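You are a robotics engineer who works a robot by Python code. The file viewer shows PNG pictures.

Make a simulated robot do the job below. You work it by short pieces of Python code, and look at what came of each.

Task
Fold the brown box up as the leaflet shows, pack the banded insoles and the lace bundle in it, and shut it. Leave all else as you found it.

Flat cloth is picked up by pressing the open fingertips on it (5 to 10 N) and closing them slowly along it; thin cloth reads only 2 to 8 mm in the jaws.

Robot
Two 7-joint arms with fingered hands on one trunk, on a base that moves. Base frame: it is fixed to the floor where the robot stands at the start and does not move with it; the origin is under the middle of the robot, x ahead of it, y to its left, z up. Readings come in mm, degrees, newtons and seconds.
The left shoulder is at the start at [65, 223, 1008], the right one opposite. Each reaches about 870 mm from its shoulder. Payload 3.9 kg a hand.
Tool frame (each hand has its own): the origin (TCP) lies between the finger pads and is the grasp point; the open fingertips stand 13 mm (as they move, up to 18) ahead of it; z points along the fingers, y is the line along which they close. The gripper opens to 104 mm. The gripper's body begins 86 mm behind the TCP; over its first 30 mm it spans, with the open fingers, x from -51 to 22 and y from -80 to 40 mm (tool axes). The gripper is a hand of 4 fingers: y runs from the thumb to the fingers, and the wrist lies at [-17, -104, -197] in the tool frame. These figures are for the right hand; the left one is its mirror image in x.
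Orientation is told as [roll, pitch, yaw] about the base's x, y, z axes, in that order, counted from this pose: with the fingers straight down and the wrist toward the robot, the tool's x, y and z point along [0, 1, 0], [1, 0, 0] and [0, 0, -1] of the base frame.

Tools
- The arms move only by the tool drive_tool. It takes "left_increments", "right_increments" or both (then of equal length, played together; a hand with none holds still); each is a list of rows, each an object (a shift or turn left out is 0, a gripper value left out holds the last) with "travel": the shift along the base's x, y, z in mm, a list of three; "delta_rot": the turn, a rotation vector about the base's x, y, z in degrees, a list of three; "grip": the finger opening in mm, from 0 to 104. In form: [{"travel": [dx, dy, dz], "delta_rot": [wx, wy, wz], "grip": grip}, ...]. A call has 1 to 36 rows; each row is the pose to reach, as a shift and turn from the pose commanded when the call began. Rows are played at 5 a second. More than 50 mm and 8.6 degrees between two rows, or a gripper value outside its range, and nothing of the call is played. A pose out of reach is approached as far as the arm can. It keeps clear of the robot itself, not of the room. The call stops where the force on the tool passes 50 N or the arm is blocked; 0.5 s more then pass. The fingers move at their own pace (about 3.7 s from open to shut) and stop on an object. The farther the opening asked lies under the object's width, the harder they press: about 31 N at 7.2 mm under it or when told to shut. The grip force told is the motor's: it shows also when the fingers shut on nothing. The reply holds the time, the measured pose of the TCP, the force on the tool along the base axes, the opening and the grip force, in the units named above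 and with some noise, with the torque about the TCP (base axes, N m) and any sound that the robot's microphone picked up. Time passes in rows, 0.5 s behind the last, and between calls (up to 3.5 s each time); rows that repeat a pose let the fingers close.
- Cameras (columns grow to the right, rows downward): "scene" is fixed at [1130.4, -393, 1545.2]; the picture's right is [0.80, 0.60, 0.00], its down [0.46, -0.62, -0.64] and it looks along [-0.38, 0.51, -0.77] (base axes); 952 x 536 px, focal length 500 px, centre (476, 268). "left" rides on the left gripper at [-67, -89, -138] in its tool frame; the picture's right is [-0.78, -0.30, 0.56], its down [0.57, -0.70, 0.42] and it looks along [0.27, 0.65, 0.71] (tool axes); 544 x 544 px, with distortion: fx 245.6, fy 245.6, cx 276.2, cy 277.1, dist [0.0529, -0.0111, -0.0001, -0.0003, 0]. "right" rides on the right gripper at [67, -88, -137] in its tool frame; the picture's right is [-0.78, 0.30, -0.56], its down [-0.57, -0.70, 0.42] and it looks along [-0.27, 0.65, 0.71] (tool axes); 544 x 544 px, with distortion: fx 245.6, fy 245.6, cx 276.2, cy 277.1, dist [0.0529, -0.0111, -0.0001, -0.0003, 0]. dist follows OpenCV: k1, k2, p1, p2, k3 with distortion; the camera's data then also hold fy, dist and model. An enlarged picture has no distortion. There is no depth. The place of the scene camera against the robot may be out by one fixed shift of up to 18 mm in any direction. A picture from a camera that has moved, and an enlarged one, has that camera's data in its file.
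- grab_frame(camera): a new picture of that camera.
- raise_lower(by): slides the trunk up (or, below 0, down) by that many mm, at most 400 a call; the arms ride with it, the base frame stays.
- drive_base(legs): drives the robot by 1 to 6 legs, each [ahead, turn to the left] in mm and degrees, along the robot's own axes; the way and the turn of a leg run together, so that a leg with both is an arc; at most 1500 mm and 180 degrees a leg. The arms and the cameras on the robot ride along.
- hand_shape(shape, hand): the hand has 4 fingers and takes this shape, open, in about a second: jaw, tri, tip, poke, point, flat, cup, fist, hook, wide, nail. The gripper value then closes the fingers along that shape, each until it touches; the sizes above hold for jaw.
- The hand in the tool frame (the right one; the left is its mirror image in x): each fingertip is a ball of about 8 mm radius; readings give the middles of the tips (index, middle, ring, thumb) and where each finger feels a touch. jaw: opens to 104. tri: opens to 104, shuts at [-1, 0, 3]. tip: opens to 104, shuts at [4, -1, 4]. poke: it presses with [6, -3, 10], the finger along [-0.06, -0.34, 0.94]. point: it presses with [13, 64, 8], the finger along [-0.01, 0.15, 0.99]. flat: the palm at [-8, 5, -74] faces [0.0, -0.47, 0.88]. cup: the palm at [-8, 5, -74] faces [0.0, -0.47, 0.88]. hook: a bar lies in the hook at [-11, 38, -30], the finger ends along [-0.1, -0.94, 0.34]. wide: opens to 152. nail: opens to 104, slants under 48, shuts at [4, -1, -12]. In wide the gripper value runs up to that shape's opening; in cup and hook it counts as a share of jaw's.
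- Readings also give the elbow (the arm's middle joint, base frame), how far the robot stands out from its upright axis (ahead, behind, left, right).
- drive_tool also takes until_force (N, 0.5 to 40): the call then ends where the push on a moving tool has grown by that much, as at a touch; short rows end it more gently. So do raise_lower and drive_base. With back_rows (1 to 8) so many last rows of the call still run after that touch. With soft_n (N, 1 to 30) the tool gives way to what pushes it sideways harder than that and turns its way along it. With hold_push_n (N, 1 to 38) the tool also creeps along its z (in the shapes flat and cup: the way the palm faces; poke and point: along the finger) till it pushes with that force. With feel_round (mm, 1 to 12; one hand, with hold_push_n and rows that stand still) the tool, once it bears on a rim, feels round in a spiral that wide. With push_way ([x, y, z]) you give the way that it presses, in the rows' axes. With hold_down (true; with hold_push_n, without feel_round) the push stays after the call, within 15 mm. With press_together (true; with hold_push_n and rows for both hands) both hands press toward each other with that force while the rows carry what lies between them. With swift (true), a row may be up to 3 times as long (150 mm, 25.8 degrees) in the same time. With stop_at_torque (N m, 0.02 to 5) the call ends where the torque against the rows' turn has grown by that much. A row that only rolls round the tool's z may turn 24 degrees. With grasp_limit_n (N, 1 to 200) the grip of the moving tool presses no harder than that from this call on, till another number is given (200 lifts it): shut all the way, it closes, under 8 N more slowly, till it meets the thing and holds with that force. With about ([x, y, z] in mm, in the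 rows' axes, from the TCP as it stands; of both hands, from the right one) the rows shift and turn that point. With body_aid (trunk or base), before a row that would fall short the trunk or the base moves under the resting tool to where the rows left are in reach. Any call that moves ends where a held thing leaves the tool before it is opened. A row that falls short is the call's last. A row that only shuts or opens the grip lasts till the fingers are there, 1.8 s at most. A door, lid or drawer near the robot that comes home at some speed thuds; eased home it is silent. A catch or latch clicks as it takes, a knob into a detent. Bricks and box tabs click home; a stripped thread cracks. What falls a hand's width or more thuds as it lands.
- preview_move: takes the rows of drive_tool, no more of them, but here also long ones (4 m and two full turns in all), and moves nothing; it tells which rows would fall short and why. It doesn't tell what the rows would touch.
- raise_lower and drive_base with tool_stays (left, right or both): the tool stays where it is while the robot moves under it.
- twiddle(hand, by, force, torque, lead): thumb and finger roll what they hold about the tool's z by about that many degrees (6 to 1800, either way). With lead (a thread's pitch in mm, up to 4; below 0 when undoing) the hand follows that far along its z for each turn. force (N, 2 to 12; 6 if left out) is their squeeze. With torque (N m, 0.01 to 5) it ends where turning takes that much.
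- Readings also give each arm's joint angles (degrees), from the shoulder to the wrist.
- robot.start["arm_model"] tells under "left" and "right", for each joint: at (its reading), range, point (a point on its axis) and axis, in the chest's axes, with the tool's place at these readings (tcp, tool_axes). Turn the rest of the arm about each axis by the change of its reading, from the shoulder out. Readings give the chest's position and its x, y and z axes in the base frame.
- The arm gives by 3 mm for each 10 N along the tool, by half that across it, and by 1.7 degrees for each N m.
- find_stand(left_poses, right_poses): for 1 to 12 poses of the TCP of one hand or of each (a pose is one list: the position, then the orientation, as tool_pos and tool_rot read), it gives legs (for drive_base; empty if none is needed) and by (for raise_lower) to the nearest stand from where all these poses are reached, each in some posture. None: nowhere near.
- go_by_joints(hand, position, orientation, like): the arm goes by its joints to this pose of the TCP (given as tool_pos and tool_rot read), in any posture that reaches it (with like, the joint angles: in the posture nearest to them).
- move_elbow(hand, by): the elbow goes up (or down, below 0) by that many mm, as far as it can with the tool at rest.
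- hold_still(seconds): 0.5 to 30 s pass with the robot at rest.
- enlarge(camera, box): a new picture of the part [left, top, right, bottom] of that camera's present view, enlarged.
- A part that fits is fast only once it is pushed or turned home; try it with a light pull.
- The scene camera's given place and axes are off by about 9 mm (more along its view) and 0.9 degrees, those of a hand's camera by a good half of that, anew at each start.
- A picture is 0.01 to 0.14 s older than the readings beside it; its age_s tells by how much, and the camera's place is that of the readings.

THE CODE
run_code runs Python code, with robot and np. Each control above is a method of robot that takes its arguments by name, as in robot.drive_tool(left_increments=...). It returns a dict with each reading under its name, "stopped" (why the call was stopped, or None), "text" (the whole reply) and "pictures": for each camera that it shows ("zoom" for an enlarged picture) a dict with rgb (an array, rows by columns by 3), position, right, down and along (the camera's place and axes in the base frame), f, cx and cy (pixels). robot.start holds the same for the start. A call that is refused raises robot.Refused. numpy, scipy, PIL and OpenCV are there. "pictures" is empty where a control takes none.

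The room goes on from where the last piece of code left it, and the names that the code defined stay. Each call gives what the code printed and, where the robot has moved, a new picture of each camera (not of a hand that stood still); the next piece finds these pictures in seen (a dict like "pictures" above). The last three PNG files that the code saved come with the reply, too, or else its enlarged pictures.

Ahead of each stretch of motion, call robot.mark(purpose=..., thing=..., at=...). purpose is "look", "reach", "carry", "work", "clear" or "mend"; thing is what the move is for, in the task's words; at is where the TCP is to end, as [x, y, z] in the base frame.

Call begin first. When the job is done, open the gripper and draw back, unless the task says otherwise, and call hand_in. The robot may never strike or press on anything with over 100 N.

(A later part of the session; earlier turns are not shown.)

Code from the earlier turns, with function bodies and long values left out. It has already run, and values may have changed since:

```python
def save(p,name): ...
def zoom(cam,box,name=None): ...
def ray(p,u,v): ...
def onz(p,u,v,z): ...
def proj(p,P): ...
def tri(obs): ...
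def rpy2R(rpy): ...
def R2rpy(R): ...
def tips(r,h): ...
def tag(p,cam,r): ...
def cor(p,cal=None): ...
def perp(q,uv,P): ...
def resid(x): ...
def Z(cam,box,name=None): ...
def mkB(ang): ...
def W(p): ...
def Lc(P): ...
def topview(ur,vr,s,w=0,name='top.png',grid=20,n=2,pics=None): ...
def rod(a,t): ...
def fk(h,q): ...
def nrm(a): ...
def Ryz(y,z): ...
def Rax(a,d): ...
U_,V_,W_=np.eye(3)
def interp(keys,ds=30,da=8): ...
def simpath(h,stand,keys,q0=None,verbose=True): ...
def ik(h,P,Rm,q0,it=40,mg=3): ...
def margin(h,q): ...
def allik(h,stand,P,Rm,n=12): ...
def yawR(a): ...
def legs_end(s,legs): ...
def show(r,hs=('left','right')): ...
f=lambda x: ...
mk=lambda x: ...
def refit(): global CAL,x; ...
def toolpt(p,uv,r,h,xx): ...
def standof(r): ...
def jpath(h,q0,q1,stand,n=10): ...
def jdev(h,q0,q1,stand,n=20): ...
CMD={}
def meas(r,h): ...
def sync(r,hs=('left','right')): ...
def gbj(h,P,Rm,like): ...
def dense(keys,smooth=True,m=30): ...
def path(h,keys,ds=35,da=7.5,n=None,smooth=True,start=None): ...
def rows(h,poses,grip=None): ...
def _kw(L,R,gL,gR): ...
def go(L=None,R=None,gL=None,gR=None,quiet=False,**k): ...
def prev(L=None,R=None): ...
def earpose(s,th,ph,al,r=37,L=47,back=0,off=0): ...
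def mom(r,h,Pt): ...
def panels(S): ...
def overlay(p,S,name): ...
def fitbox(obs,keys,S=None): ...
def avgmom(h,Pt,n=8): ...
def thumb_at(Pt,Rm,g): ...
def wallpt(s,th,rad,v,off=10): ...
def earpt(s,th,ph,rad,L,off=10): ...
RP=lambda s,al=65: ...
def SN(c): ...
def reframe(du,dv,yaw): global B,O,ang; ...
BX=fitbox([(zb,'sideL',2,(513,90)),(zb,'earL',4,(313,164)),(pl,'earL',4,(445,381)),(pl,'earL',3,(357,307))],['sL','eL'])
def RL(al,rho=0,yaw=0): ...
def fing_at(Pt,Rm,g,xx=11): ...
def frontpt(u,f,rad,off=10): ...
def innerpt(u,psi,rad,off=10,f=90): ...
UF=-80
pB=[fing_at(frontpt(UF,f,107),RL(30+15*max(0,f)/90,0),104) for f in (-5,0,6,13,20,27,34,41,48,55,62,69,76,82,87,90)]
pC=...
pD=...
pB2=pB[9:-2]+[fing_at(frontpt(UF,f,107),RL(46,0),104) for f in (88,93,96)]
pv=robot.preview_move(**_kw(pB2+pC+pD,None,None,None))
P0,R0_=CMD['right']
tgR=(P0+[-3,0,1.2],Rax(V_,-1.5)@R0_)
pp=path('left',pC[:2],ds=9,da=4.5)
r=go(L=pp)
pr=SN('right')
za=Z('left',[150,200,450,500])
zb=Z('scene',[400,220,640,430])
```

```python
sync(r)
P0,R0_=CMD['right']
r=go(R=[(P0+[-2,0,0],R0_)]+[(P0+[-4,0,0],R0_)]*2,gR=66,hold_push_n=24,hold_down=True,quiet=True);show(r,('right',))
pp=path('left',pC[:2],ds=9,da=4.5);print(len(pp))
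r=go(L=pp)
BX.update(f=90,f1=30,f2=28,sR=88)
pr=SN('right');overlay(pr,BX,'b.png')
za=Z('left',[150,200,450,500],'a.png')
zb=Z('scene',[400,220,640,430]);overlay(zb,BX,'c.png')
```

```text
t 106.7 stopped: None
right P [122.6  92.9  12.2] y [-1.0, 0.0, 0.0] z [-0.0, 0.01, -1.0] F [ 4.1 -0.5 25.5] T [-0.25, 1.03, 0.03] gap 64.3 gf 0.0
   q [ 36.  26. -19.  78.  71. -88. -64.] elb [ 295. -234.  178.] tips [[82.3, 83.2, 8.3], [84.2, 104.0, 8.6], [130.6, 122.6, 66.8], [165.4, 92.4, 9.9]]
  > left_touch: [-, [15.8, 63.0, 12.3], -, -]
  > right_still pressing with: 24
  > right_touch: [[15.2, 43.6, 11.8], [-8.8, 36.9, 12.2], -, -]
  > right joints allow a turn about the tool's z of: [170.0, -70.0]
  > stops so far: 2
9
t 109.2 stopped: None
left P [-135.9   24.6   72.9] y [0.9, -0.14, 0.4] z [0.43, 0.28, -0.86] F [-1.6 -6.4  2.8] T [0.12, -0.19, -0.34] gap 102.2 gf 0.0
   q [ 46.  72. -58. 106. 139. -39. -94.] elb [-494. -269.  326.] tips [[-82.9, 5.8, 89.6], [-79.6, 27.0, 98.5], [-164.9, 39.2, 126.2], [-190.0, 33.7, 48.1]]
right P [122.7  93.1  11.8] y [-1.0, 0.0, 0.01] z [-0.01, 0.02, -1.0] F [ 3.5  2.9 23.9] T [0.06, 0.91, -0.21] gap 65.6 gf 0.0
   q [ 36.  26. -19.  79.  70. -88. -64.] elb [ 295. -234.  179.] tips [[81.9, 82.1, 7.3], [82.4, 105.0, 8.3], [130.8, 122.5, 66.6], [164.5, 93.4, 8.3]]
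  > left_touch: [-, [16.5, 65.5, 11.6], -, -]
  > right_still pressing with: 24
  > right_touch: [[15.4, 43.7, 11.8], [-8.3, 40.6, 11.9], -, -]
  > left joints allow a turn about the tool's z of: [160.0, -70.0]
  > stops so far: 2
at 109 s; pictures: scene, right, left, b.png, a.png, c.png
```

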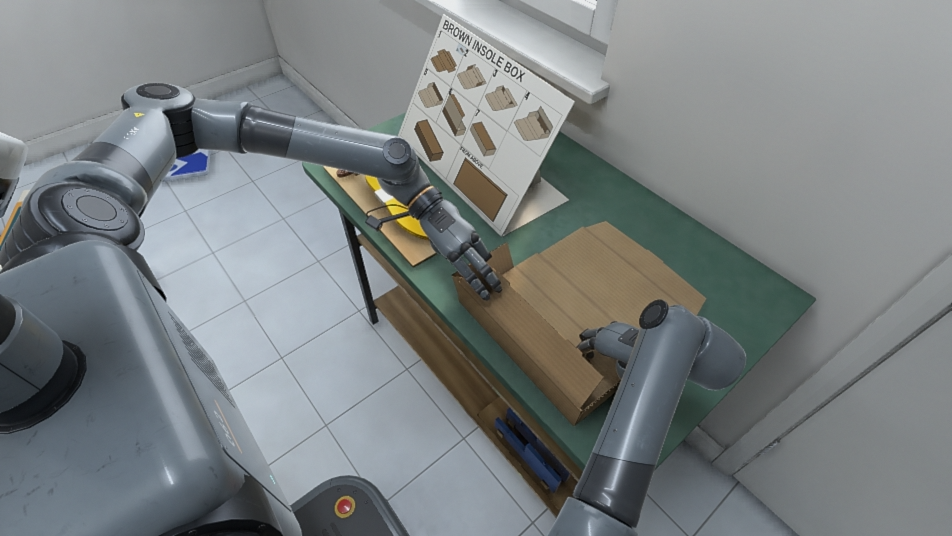

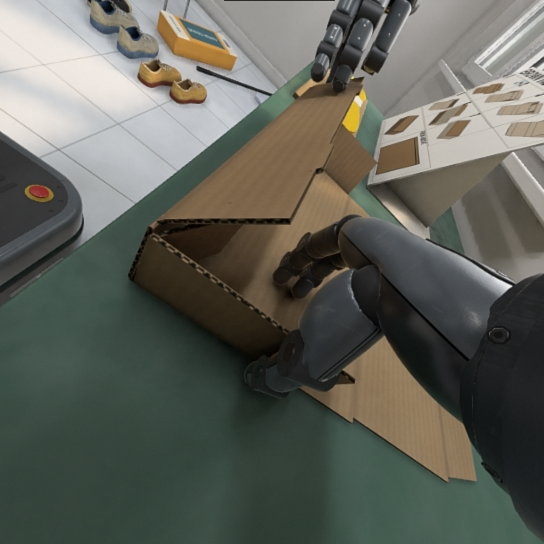

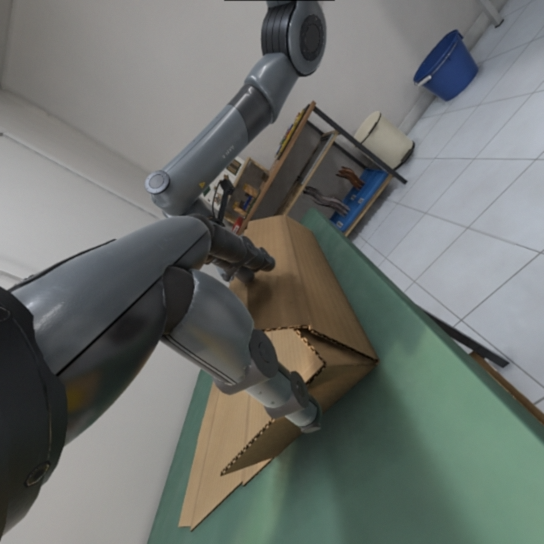

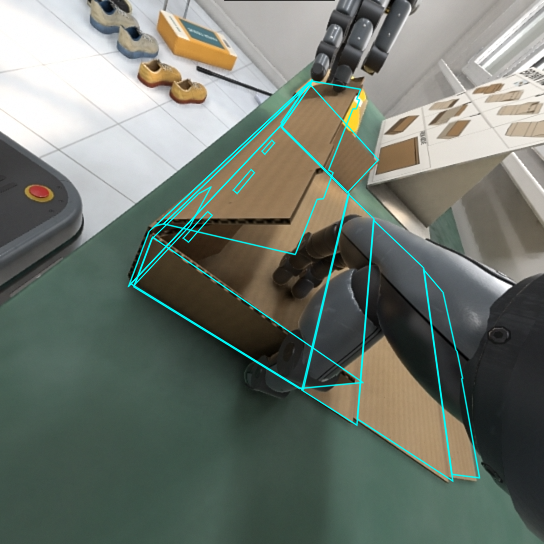

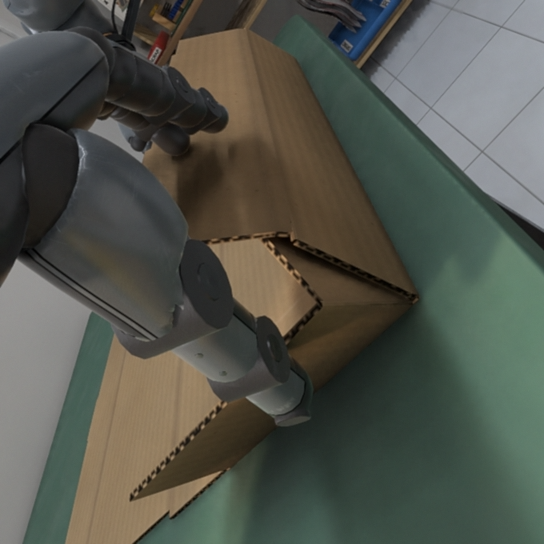

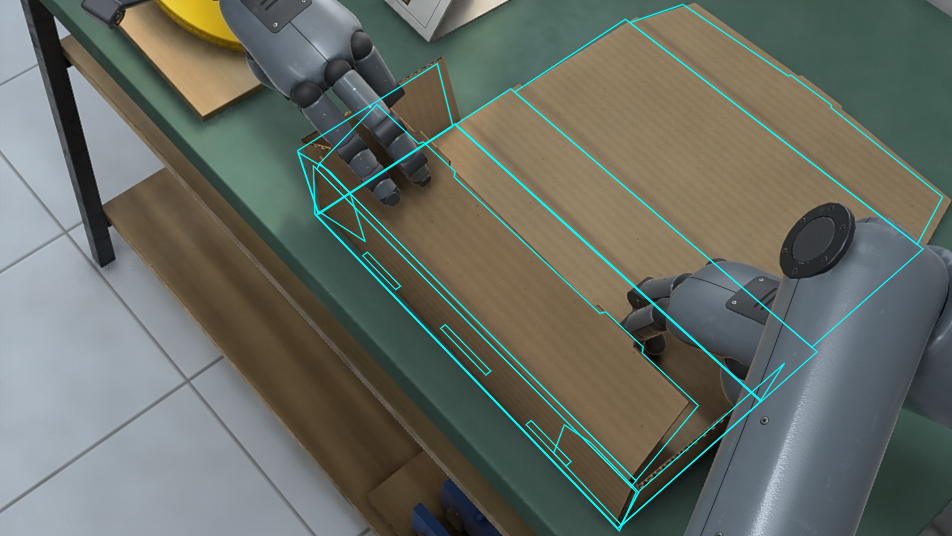

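```python
BX.update(f1=23,f2=22)
T=fitbox([(zb,'sideL',2,(441,58)),(zb,'sideL',1,(301,138)),(zb,'base',3,(460,118)),(zb,'tuck',7,(694,3)),(zb,'tuck',2,(950,199)),(zb,'front',1,(618,525)),(zb,'inner',2,(688,402)),(pr,'inner',2,(290,221)),(za,'front',0,(415,298)),(za,'front',3,(292,241))],['du','dv','yaw','sL','f','f2'])
reframe(T['du'],T['dv'],T['yaw'])
k=[fing_at(innerpt(UF,58,43,off=9),RL(76,30),90,11),fing_at(innerpt(UF,68,43,off=8),RL(80,29),77,11)]
pp=path('left',k,n=6)
for (P,Rm),g in zip(pp,np.linspace(100,77,6)): print(P+Rm@[0,-g/2-8.7,2.5],P+Rm@[11,g/2+7.7,4])
r=go(L=pp,gL=[102,97,91,85,80,77])
BX.update(f=90,f1=32,f2=30,sR=86,sL=88)
pr=SN('right');overlay(pr,BX,'b.png')
za=Z('left',[150,200,450,500],'a.png')
zb=Z('scene',[400,220,640,430]);overlay(zb,BX,'c.png')
```

```text
{'du': -1.4, 'dv': 4.0, 'yaw': -1.1, 'sL': 61.1, 'f': 88.9, 'f2': 21.5} res [-0.4 -0.4 -1.   3.3  2.8  1.8 -0.9  1.5  0.1  1.7  0.2  2.7  1.7  2.9  4.5 -0.8  1.3  5.9  2.8 -1.4]
[-185.7   28.9   44.5] [-80.2  26.5  94.8]
[-180.6   31.4   42.9] [-80.6  29.2  94.1]
[-175.3   33.5   41.3] [-80.8  31.6  93.2]
[-170.3   34.8   40.4] [-80.5  34.2  91.2]
[-165.8   35.2   40.2] [-79.5  37.1  88. ]
[-162.4   35.2   40.6] [-80.   38.4  85.8]
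t 110.8 stopped: None
left P [-122.6   32.1   66.8] y [0.87, -0.09, 0.48] z [0.49, 0.15, -0.86] F [-2.5 -2.9  4.4] T [0.1, -0.23, -0.12] gap 86.9 gf 4.4
   q [ 46.  65. -56.  96. 142. -48. -92.] elb [-470. -263.  304.] tips [[-80.2, 18.5, 82.6], [-77.3, 39.4, 88.6], [-158.3, 53.4, 119.8], [-160.9, 36.8, 40.5]]
right P [122.6  91.6  12.1] y [-1.0, -0.02, 0.01] z [-0.01, 0.02, -1.0] F [ 3.  3. 23.] T [0.06, 0.92, -0.15] gap 65.6 gf 0.1
   q [ 36.  26. -19.  79.  70. -88. -64.] elb [ 301. -233.  180.] tips [[82.0, 79.8, 7.7], [82.0, 102.7, 8.7], [130.2, 121.1, 66.9], [164.4, 92.7, 8.5]]
  > left_touch: [-, [16.0, 50.7, 12.2], -, [0.2, -39.1, 9.8]]
  > right_still pressing with: 24
  > right_touch: [[14.8, 43.5, 11.5], [-7.5, 39.9, 13.6], -, [1.9, -35.4, -44.2]]
  > left joints allow a turn about the tool's z of: [130.0, -80.0]
  > stops so far: 2
at 111 s; pictures: scene, left, b.png, a.png, c.png
```

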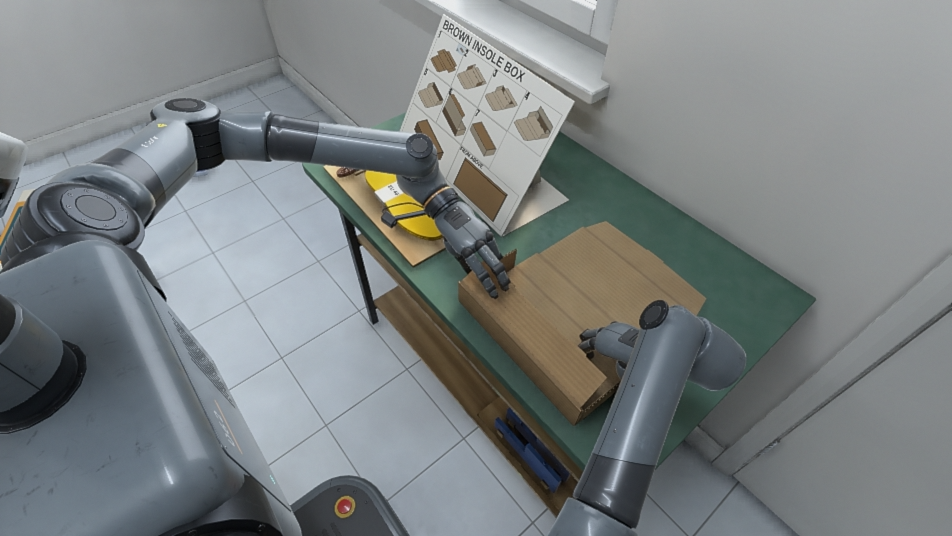

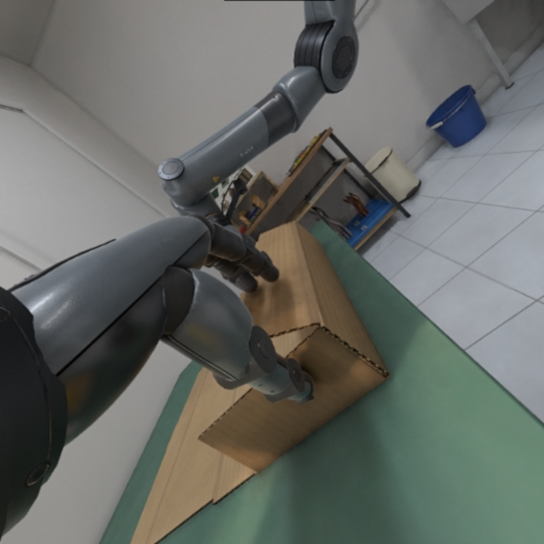

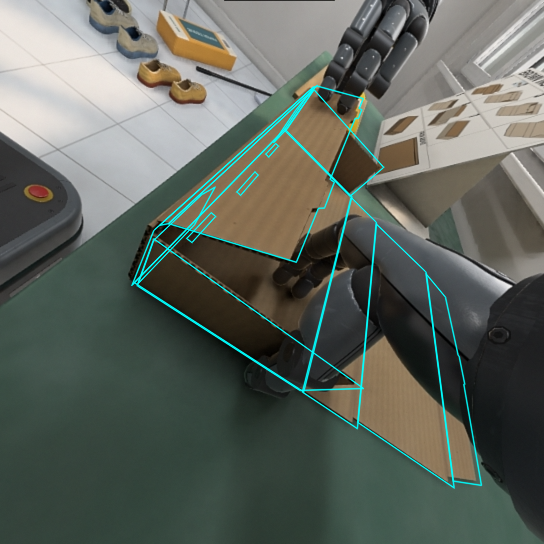

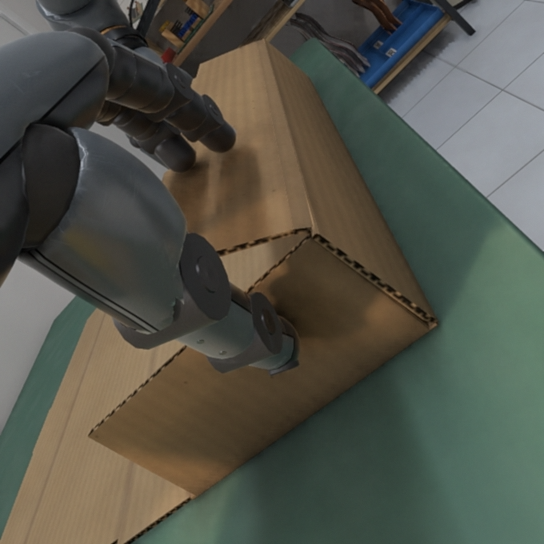

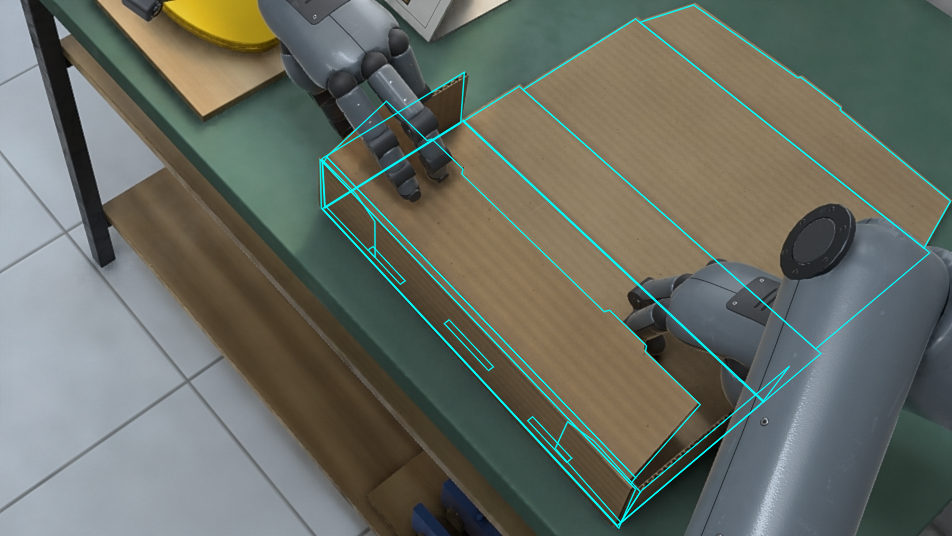

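```python
UF=-78
k=[fing_at(innerpt(UF,84,45,off=8),RL(88,23),74,11),fing_at(innerpt(UF,101,38,off=8),RL(97,16),73,0)]
pp=path('left',k,n=6);gs=[77,77,73,73,73,73]
for (P,Rm),g in zip(pp,gs): print(P+Rm@[0,-g/2-8.7,2.5],P+Rm@[11,g/2+7.7,4],P+Rm@[-11,g/2+7.7,4])
r=go(L=pp,gL=gs)
BX.update(f=90,f1=50,f2=48,sR=87,sL=89)
pr=SN('right');overlay(pr,BX,'b.png')
za=Z('right',[290,40,420,170],'a.png')
zb=Z('scene',[400,220,640,430]);overlay(zb,BX,'c.png')
```

```text
[-162.4   35.5   40.4] [-79.   40.2  83.6] [-79.   18.4  80.4]
[-162.6   35.9   39.9] [-77.4  43.5  79. ] [-77.5  21.6  77.2]
[-161.5   36.4   40.3] [-78.4  46.5  73.5] [-78.4  24.5  72.9]
[-162.5   37.3   39.7] [-77.9  49.1  68.4] [-77.9  27.1  69.2]
[-163.6   38.2   39.1] [-77.8  51.4  63.2] [-77.8  29.5  65.2]
[-164.4   38.7   38.8] [-78.   52.5  60.5] [-78.   30.7  63.1]
t 112.7 stopped: None
left P [-121.5   40.8   56.3] y [0.96, 0.03, 0.28] z [0.28, -0.11, -0.95] F [ 0.2 -1.   6.1] T [0.06, -0.27, -0.06] gap 75.7 gf 7.3
   q [ 61.  58. -68.  86. 135. -56. -69.] elb [-432. -212.  331.] tips [[-80.0, 30.0, 64.9], [-74.2, 53.0, 64.3], [-143.4, 76.4, 107.3], [-159.1, 39.6, 41.9]]
right P [120.3  91.3  11.7] y [-1.0, -0.02, 0.01] z [-0.01, 0.01, -1.0] F [-1.5  3.2 21.8] T [-0.09, 0.94, -0.14] gap 62.3 gf 0.8
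   q [ 36.  26. -19.  78.  71. -88. -64.] elb [ 301. -234.  180.] tips [[81.9, 80.6, 10.1], [81.1, 101.0, 8.8], [126.3, 120.5, 71.9], [160.7, 92.8, 8.6]]
  > left_touch: [[-9.4, 40.1, 10.8], [16.1, 49.2, 13.2], -, [-0.6, -33.2, 5.9]]
  > right_still pressing with: 24
  > right_touch: [[15.0, 42.4, 12.4], [-8.0, 37.7, 11.7], -, [0.1, -33.1, 2.5]]
  > left joints allow a turn about the tool's z of: [130.0, -40.0]
  > stops so far: 2
at 113 s; pictures: scene, left, b.png, a.png, c.png
```

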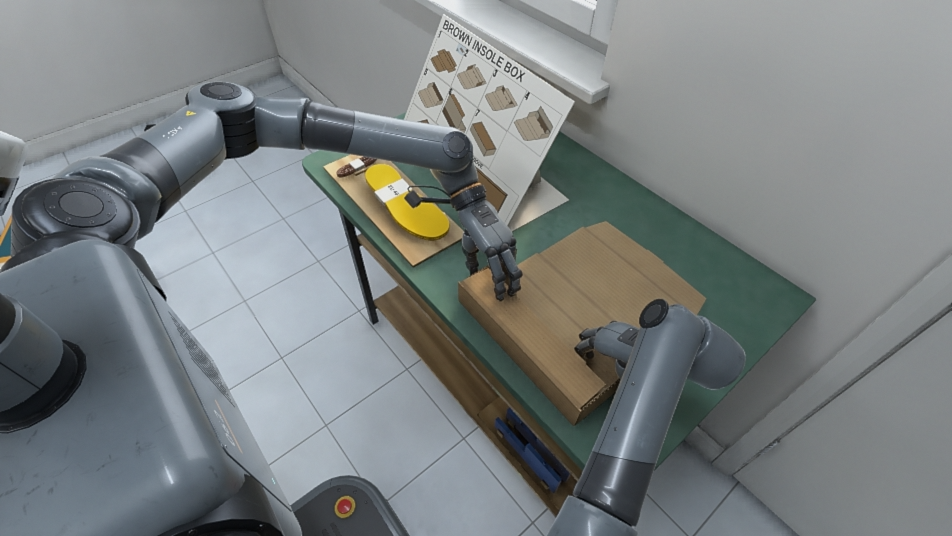

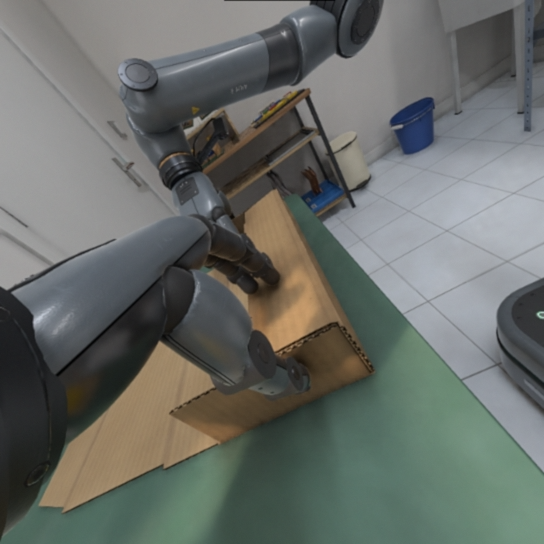

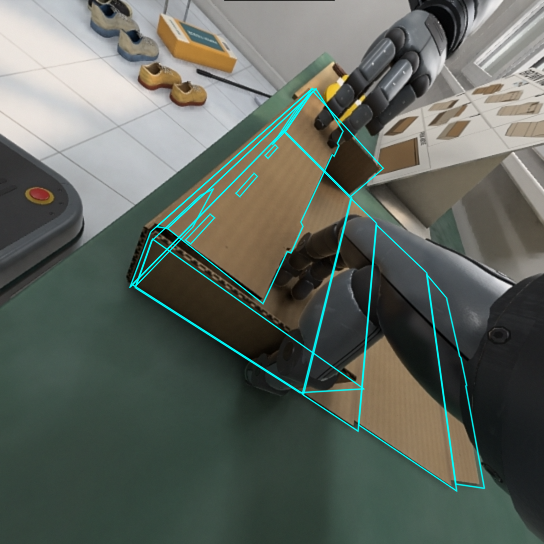

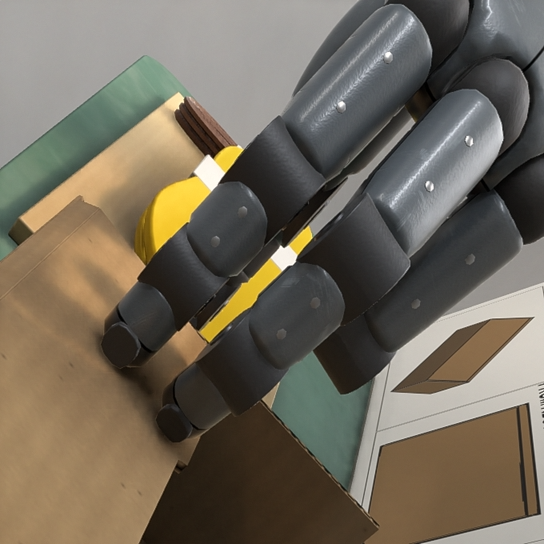

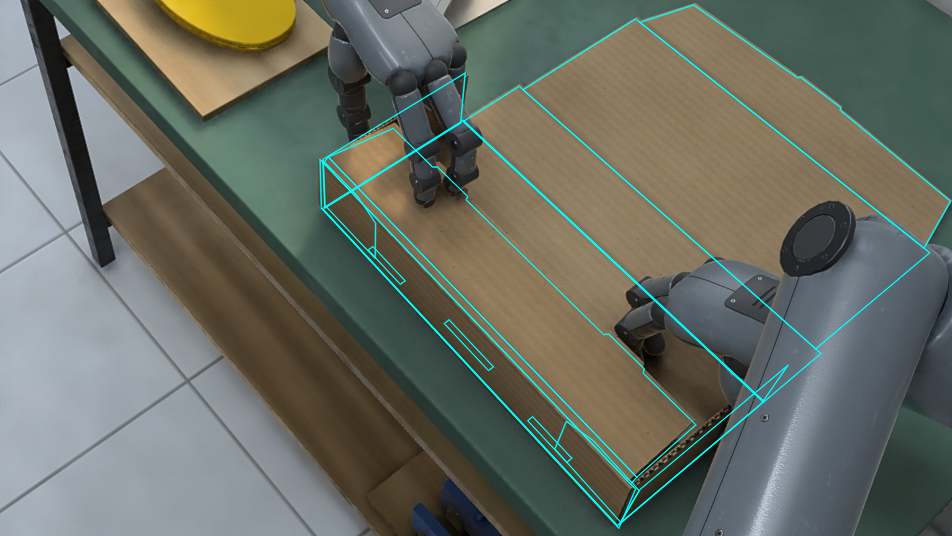

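```python
print('ring',toolpt(za,(345,392),r,'left',38))
def RY(yaw,rho,sl=0): return Rax(W_,yaw)@RP(-1,90)@Rax([1,0,0],-rho)@Rax([0,1,0],sl)
print(RY(90,0,30)[:,2],RY(0,16,-7)[:,2])
sch=[(2,78,101),(7,83,102),(14,88,103),(21,91,104),(28,91,105),(35,91,106),(42,88,107),(49,83,108),(56,78,109),(63,72,110),(70,66,111),(77,60,112),(83,55,113),(87,50,114),(89,45,115),(90,41,116)]
pp=[fing_at(innerpt(UF,ps,38+2*y/90,off=8),RY(y,16-5*y/90,-7*(1-y/90)),g,0) for y,g,ps in sch]
for (P,Rm),(y,g,ps) in zip(pp,sch): print(P+Rm@[0,-g/2-8.7,2.5],P+Rm@[11,g/2+7.7,4],P+Rm@[-11,g/2+7.7,4])
fin=[fing_at(innerpt(UF,150,36,off=8),RY(90,5,15),27,0),fing_at(innerpt(UF,180,31,off=9),RY(90,0,32),9,0)]
pv=robot.preview_move(**_kw(pp+fin,None,None,None));print(pv['text'])
if 'every row is in reach' in pv['text']:
    r=go(L=pp,gL=[a[1] for a in sch])
    BX.update(f=90,f1=58,f2=56)
    pr=SN('right');overlay(pr,BX,'b.png')
    za=Z('left',[150,200,450,500],'a.png')
    zb=Z('scene',[400,220,640,430]);overlay(zb,BX,'c.png')
```

```text
ring [ 38.   27.6 -24.9]
[-0.5  0.  -0.9] [ 0.3 -0.1 -1. ]
[-169.2   38.6   37.4] [-78.   52.5  60.5] [-78.   30.7  63.1]
[-173.4   30.2   35.7] [-79.   52.6  59.9] [-77.   30.9  62.2]
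[-176.2   17.6   34.3] [-80.4  52.6  59.2] [-75.6  31.2  61.4]
[-175.3    4.9   33.5] [-81.7  52.4  58.5] [-74.3  31.8  60.5]
[-170.2   -6.7   33.4] [-82.9  52.   57.9] [-73.1  32.5  59.7]
[-163.7  -17.5   33.4] [-84.1  51.5  57.2] [-71.9  33.3  58.8]
[-153.7  -25.6   34. ] [-85.2  50.8  56.5] [-70.8  34.2  57.9]
[-141.8  -30.6   35.1] [-86.2  49.9  55.9] [-69.8  35.3  57.1]
[-129.7  -33.8   36.1] [-87.   48.9  55.2] [-69.   36.5  56.2]
[-117.4  -34.4   37.2] [-87.8  47.8  54.5] [-68.2  37.7  55.3]
[-105.7  -33.2   38.3] [-88.3  46.6  53.8] [-67.7  39.   54.4]
[-94.9 -30.3  39.3] [-88.7  45.4  53.1] [-67.3  40.4  53.5]
[-86.6 -26.9  39.9] [-88.9  44.3  52.4] [-67.1  41.5  52.6]
[-81.4 -22.5  40.4] [-89.   43.4  51.7] [-67.   42.3  51.8]
[-79.1 -17.8  40.7] [-89.   42.9  51. ] [-67.   42.6  51. ]
[-78.  -14.   40.8] [-89.   42.6  50.3] [-67.   42.6  50.3]
every row is in reach
left fingertips at the last pose, as now bent (base frame): [[897.0, 44.0, 782.0], [881.0, 55.0, 795.0], [884.0, -2.0, 858.0], [868.0, -33.0, 789.0]]
t 117.1 stopped: None
left P [-79.8  12.8  49.9] y [-0.0, 0.98, 0.2] z [0.01, 0.2, -0.98] F [-1.9 -6.   4.6] T [0.05, 0.04, -0.02] gap 35.5 gf 5.1
   q [ 20.  33. -53. 119.  -7. -80.  66.] elb [-374. -322.  140.] tips [[-70.8, 36.1, 51.3], [-90.3, 37.6, 51.8], [-110.1, -6.5, 108.1], [-80.3, -10.8, 43.6]]
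right P [120.2  91.3  11.7] y [-1.0, -0.02, 0.01] z [-0.01, 0.01, -1.0] F [-0.7  4.8 22. ] T [-0.11, 0.93, -0.16] gap 61.9 gf 0.5
   q [ 36.  26. -19.  78.  71. -88. -64.] elb [ 301. -234.  180.] tips [[81.8, 80.7, 10.0], [81.0, 101.1, 8.7], [128.0, 121.3, 67.8], [160.6, 92.7, 8.6]]
  > left_touch: [[-10.0, 19.6, 9.5], [13.3, 21.9, 10.3], -, [1.0, -17.4, 3.5]]
  > right_still pressing with: 24
  > right_touch: [[14.8, 41.6, 11.9], [-8.6, 37.8, 12.3], -, [-0.2, -34.3, 3.2]]
  > left joints allow a turn about the tool's z of: [260.0, -70.0]
  > stops so far: 2
at 117 s; pictures: scene, left, b.png, a.png, c.png
```

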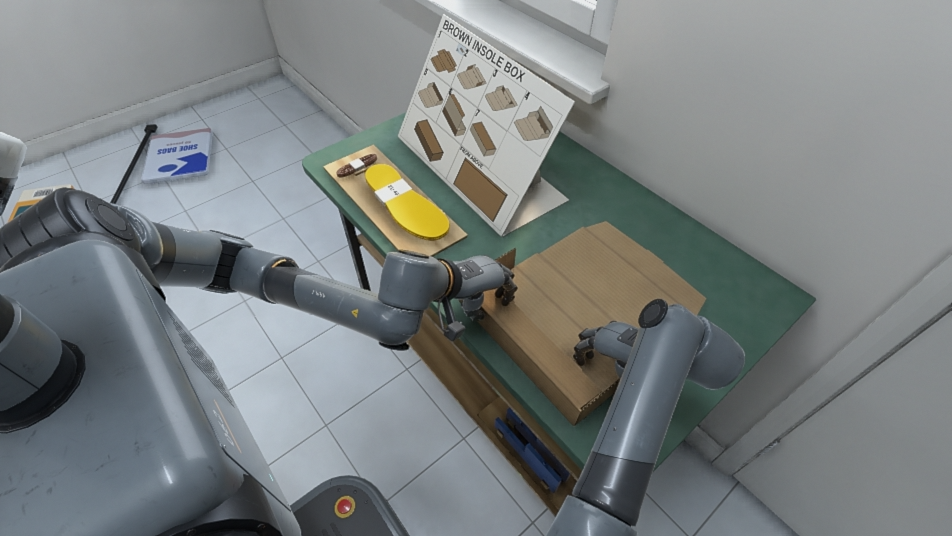

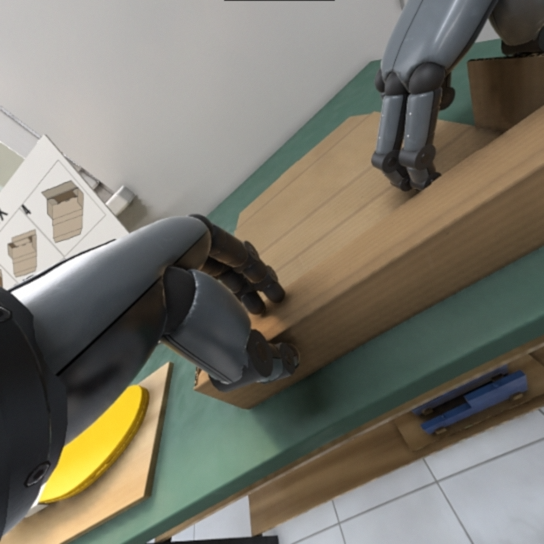

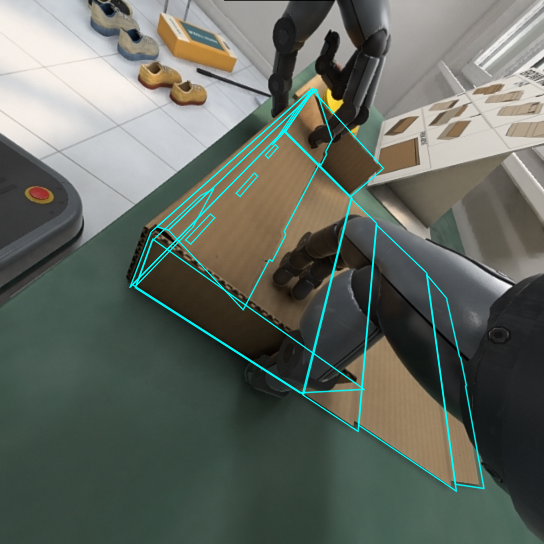

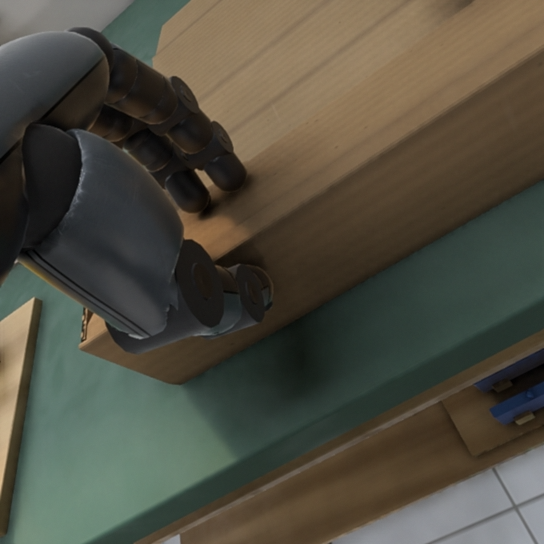

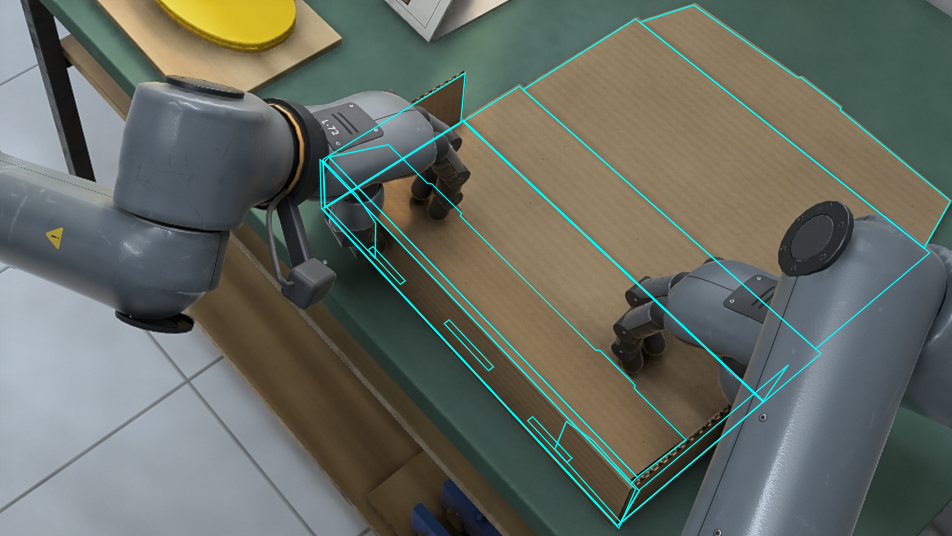

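```python
sch=[(120,40,10,1),(126,40,9,3),(133,39,8,6),(140,38,7,9),(147,37,6,12),(153,36,5,15),(158,35,4,18)]
def sq(ps,rad,rho,sl):
    Pf=innerpt(UF,ps,rad,off=9);g=(Pf[1]+12.5)/np.cos(np.radians(rho))-16.4
    return fing_at(Pf,RY(90,rho,sl),g,0),g
pp,gs=zip(*[sq(*a) for a in sch]);print(np.round(gs))
r=go(L=list(pp),gL=list(gs),grasp_limit_n=30)
BX.update(f=90,f1=78,f2=78)
pr=SN('right');overlay(pr,BX,'b.png')
za=Z('right',[110,70,380,340],'a.png')
zb=Z('scene',[400,220,640,430]);overlay(zb,BX,'c.png')
```

```text
[39. 38. 35. 31. 28. 24. 22.]
t 119.1 stopped: None
left P [-77.3   8.8  34.5] y [-0.01, 1.0, 0.08] z [-0.3, 0.08, -0.95] F [1.5 2.3 7.2] T [0.19, -0.08, -0.02] gap 35.5 gf 4.6
   q [ 29.  25. -59. 110.  -7. -97.  60.] elb [-328. -275.  142.] tips [[-69.8, 34.7, 31.3], [-88.4, 33.3, 36.9], [-89.4, -3.4, 96.7], [-77.1, -12.9, 31.3]]
right P [120.3  91.3  11.6] y [-1.0, -0.02, 0.01] z [-0.01, 0.01, -1.0] F [-2.1  2.2 24.1] T [-0.07, 0.97, -0.14] gap 61.9 gf 0.7
   q [ 36.  26. -19.  78.  71. -88. -64.] elb [ 301. -234.  180.] tips [[81.9, 80.6, 10.0], [81.1, 101.0, 8.7], [128.1, 121.4, 67.7], [160.7, 92.9, 8.5]]
  > left_touch: [[-10.0, 21.0, 6.6], -, -, -]
  > right_still pressing with: 24
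  > right_touch: [[14.1, 42.1, 12.2], [-7.5, 37.7, 11.4], -, [0.1, -33.4, 3.2]]
  > left joints allow a turn about the tool's z of: [250.0, -50.0]
  > stops so far: 2
at 119 s; pictures: scene, left, b.png, a.png, c.png
```

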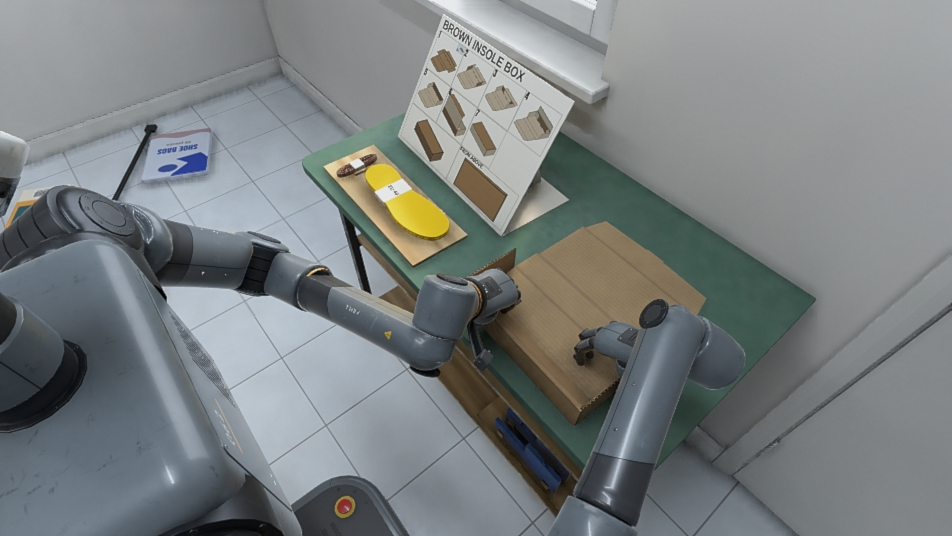

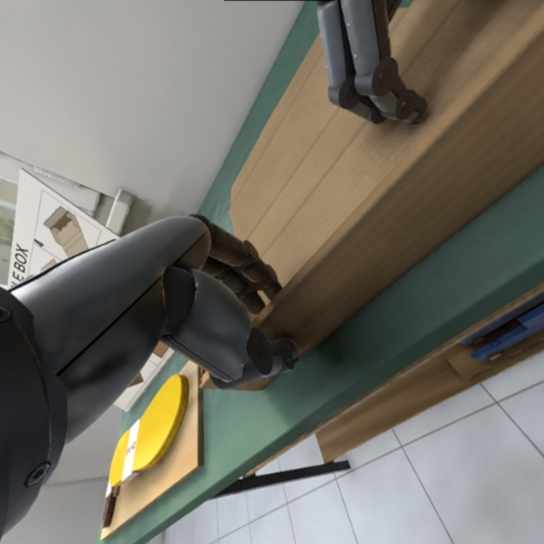

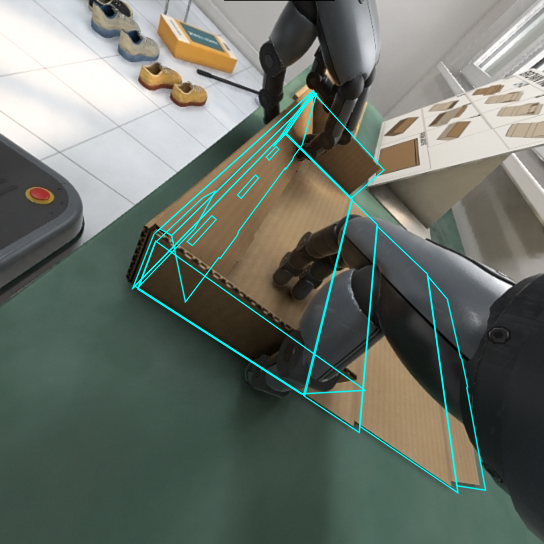

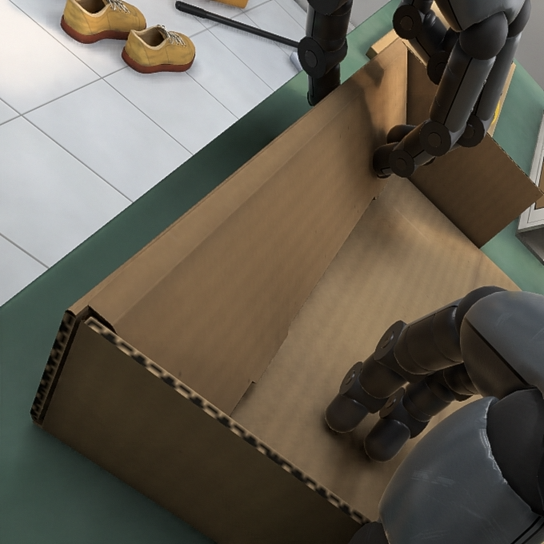

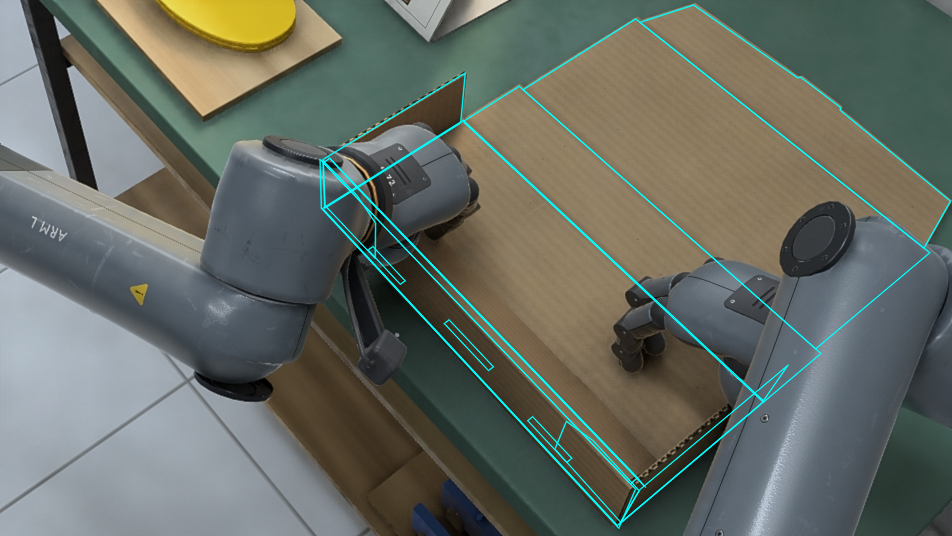

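```python
pp,gs=zip(*[sq(*a) for a in [(162,34,3,20),(165,33,2,22),(167,33,1,23),(167,33,1,23)]])
r=go(L=list(pp),gL=0,grasp_limit_n=200)
za=Z('right',[110,70,380,340],'a.png')
zb=Z('scene',[400,220,640,430]);overlay(zb,BX,'c.png')
```

```text
t 120.6 stopped: stopped in row 4 (left hand): the held thing left the tool; the commanded pose is now the measured one
left P [-75.8   7.7  36.8] y [-0.0, 1.0, 0.04] z [-0.38, 0.04, -0.93] F [-0.3  2.1  3.6] T [0.11, -0.04, 0.03] gap 34.6 gf 5.0
   q [  32.   23.  -60.  107.   -6. -102.   57.] elb [-316. -261.  147.] tips [[-69.6, 32.9, 30.8], [-86.7, 32.2, 39.1], [-82.5, -1.8, 100.3], [-75.9, -12.6, 34.1]]
right P [120.2  91.3  11.6] y [-1.0, -0.02, 0.01] z [-0.01, 0.01, -1.0] F [-1.8  1.3 23.2] T [-0.08, 0.99, -0.08] gap 61.9 gf 0.6
   q [ 36.  26. -19.  78.  71. -88. -64.] elb [ 301. -234.  180.] tips [[81.9, 80.5, 9.9], [81.0, 100.9, 8.6], [127.9, 121.4, 67.7], [160.6, 92.9, 8.5]]
  > left_touch: [[-9.5, 20.4, 7.0], -, -, [-1.2, -13.0, 1.7]]
  > right_still pressing with: 24
  > right_touch: [[15.0, 42.1, 12.4], [-7.5, 37.3, 12.1], -, [0.1, -33.4, 2.9]]
  > left joints allow a turn about the tool's z of: [250.0, -50.0]
  > stops so far: 2
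  > stopped in row 4 (left hand): the held thing left the tool; the commanded pose is now the measured one
at 121 s; pictures: scene, left, a.png, c.png
```

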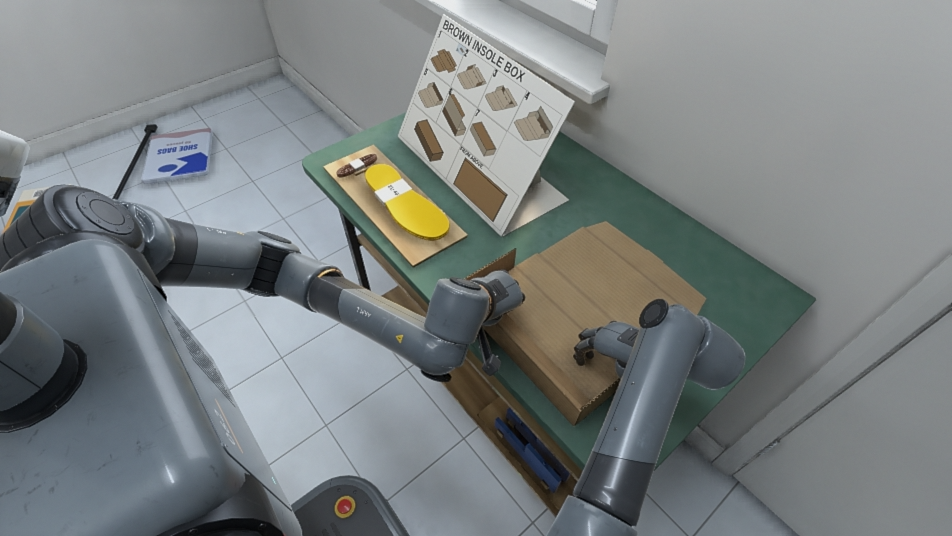

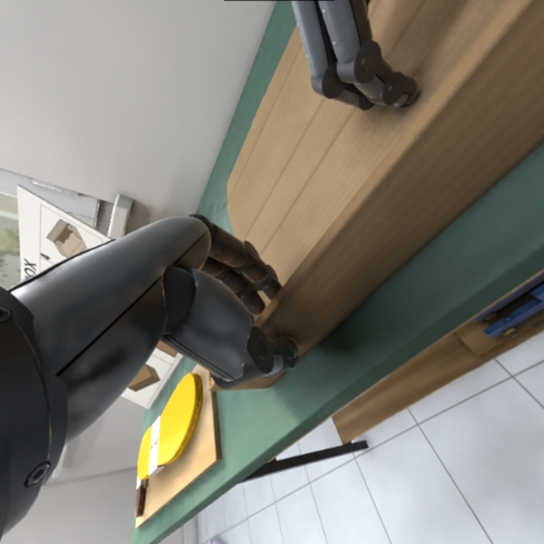

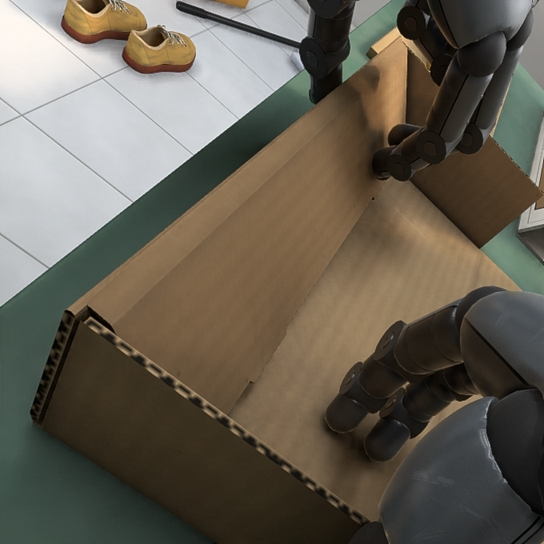

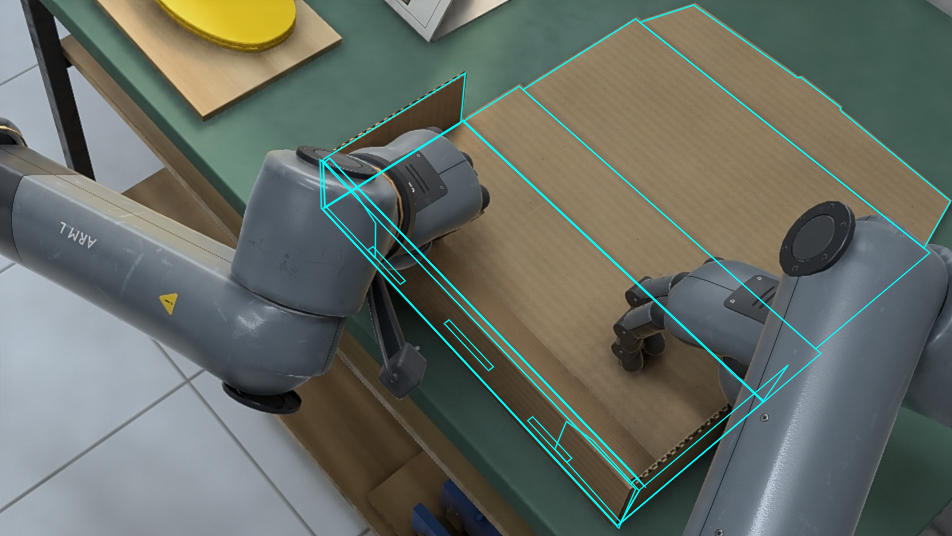

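```python
P0,R0_=CMD['left']
r=go(L=[(P0,R0_)]*3,gL=[40,0,0])
za=Z('right',[110,70,380,340],'a.png')
```

```text
t 123.2 stopped: None
left P [-75.4  10.1  40.9] y [-0.0, 1.0, 0.06] z [-0.38, 0.05, -0.93] F [-1.3 -0.1  2.9] T [0.08, -0.03, 0.02] gap 32.3 gf 5.0
   q [  32.   23.  -60.  107.   -6. -102.   57.] elb [-315. -261.  149.] tips [[-69.0, 38.0, 35.2], [-87.6, 34.2, 42.7], [-82.1, -0.3, 104.3], [-76.7, -10.6, 36.5]]
right P [120.2  91.3  11.6] y [-1.0, -0.02, 0.01] z [-0.01, 0.01, -1.0] F [-1.7  2.3 23.1] T [-0.15, 0.96, -0.11] gap 61.9 gf 1.4
   q [ 36.  26. -19.  78.  71. -88. -64.] elb [ 301. -234.  180.] tips [[81.8, 80.5, 9.9], [81.0, 100.9, 8.6], [127.9, 121.4, 67.7], [160.6, 92.8, 8.5]]
  > left_mean force: [-0.1, 0.7, 2.72]
  > left_touch: [[-11.8, 24.5, 8.9], [6.5, 20.9, 12.0], -, [0.5, -14.7, 2.4]]
  > right_mean force: [-0.55, 2.16, 23.65]
  > right_still pressing with: 24
  > right_touch: [[15.5, 42.3, 11.5], [-8.5, 35.9, 11.7], -, [0.1, -32.9, 3.6]]
  > left joints allow a turn about the tool's z of: [250.0, -50.0]
  > stops so far: 2
at 123 s; pictures: scene, left, a.png
```

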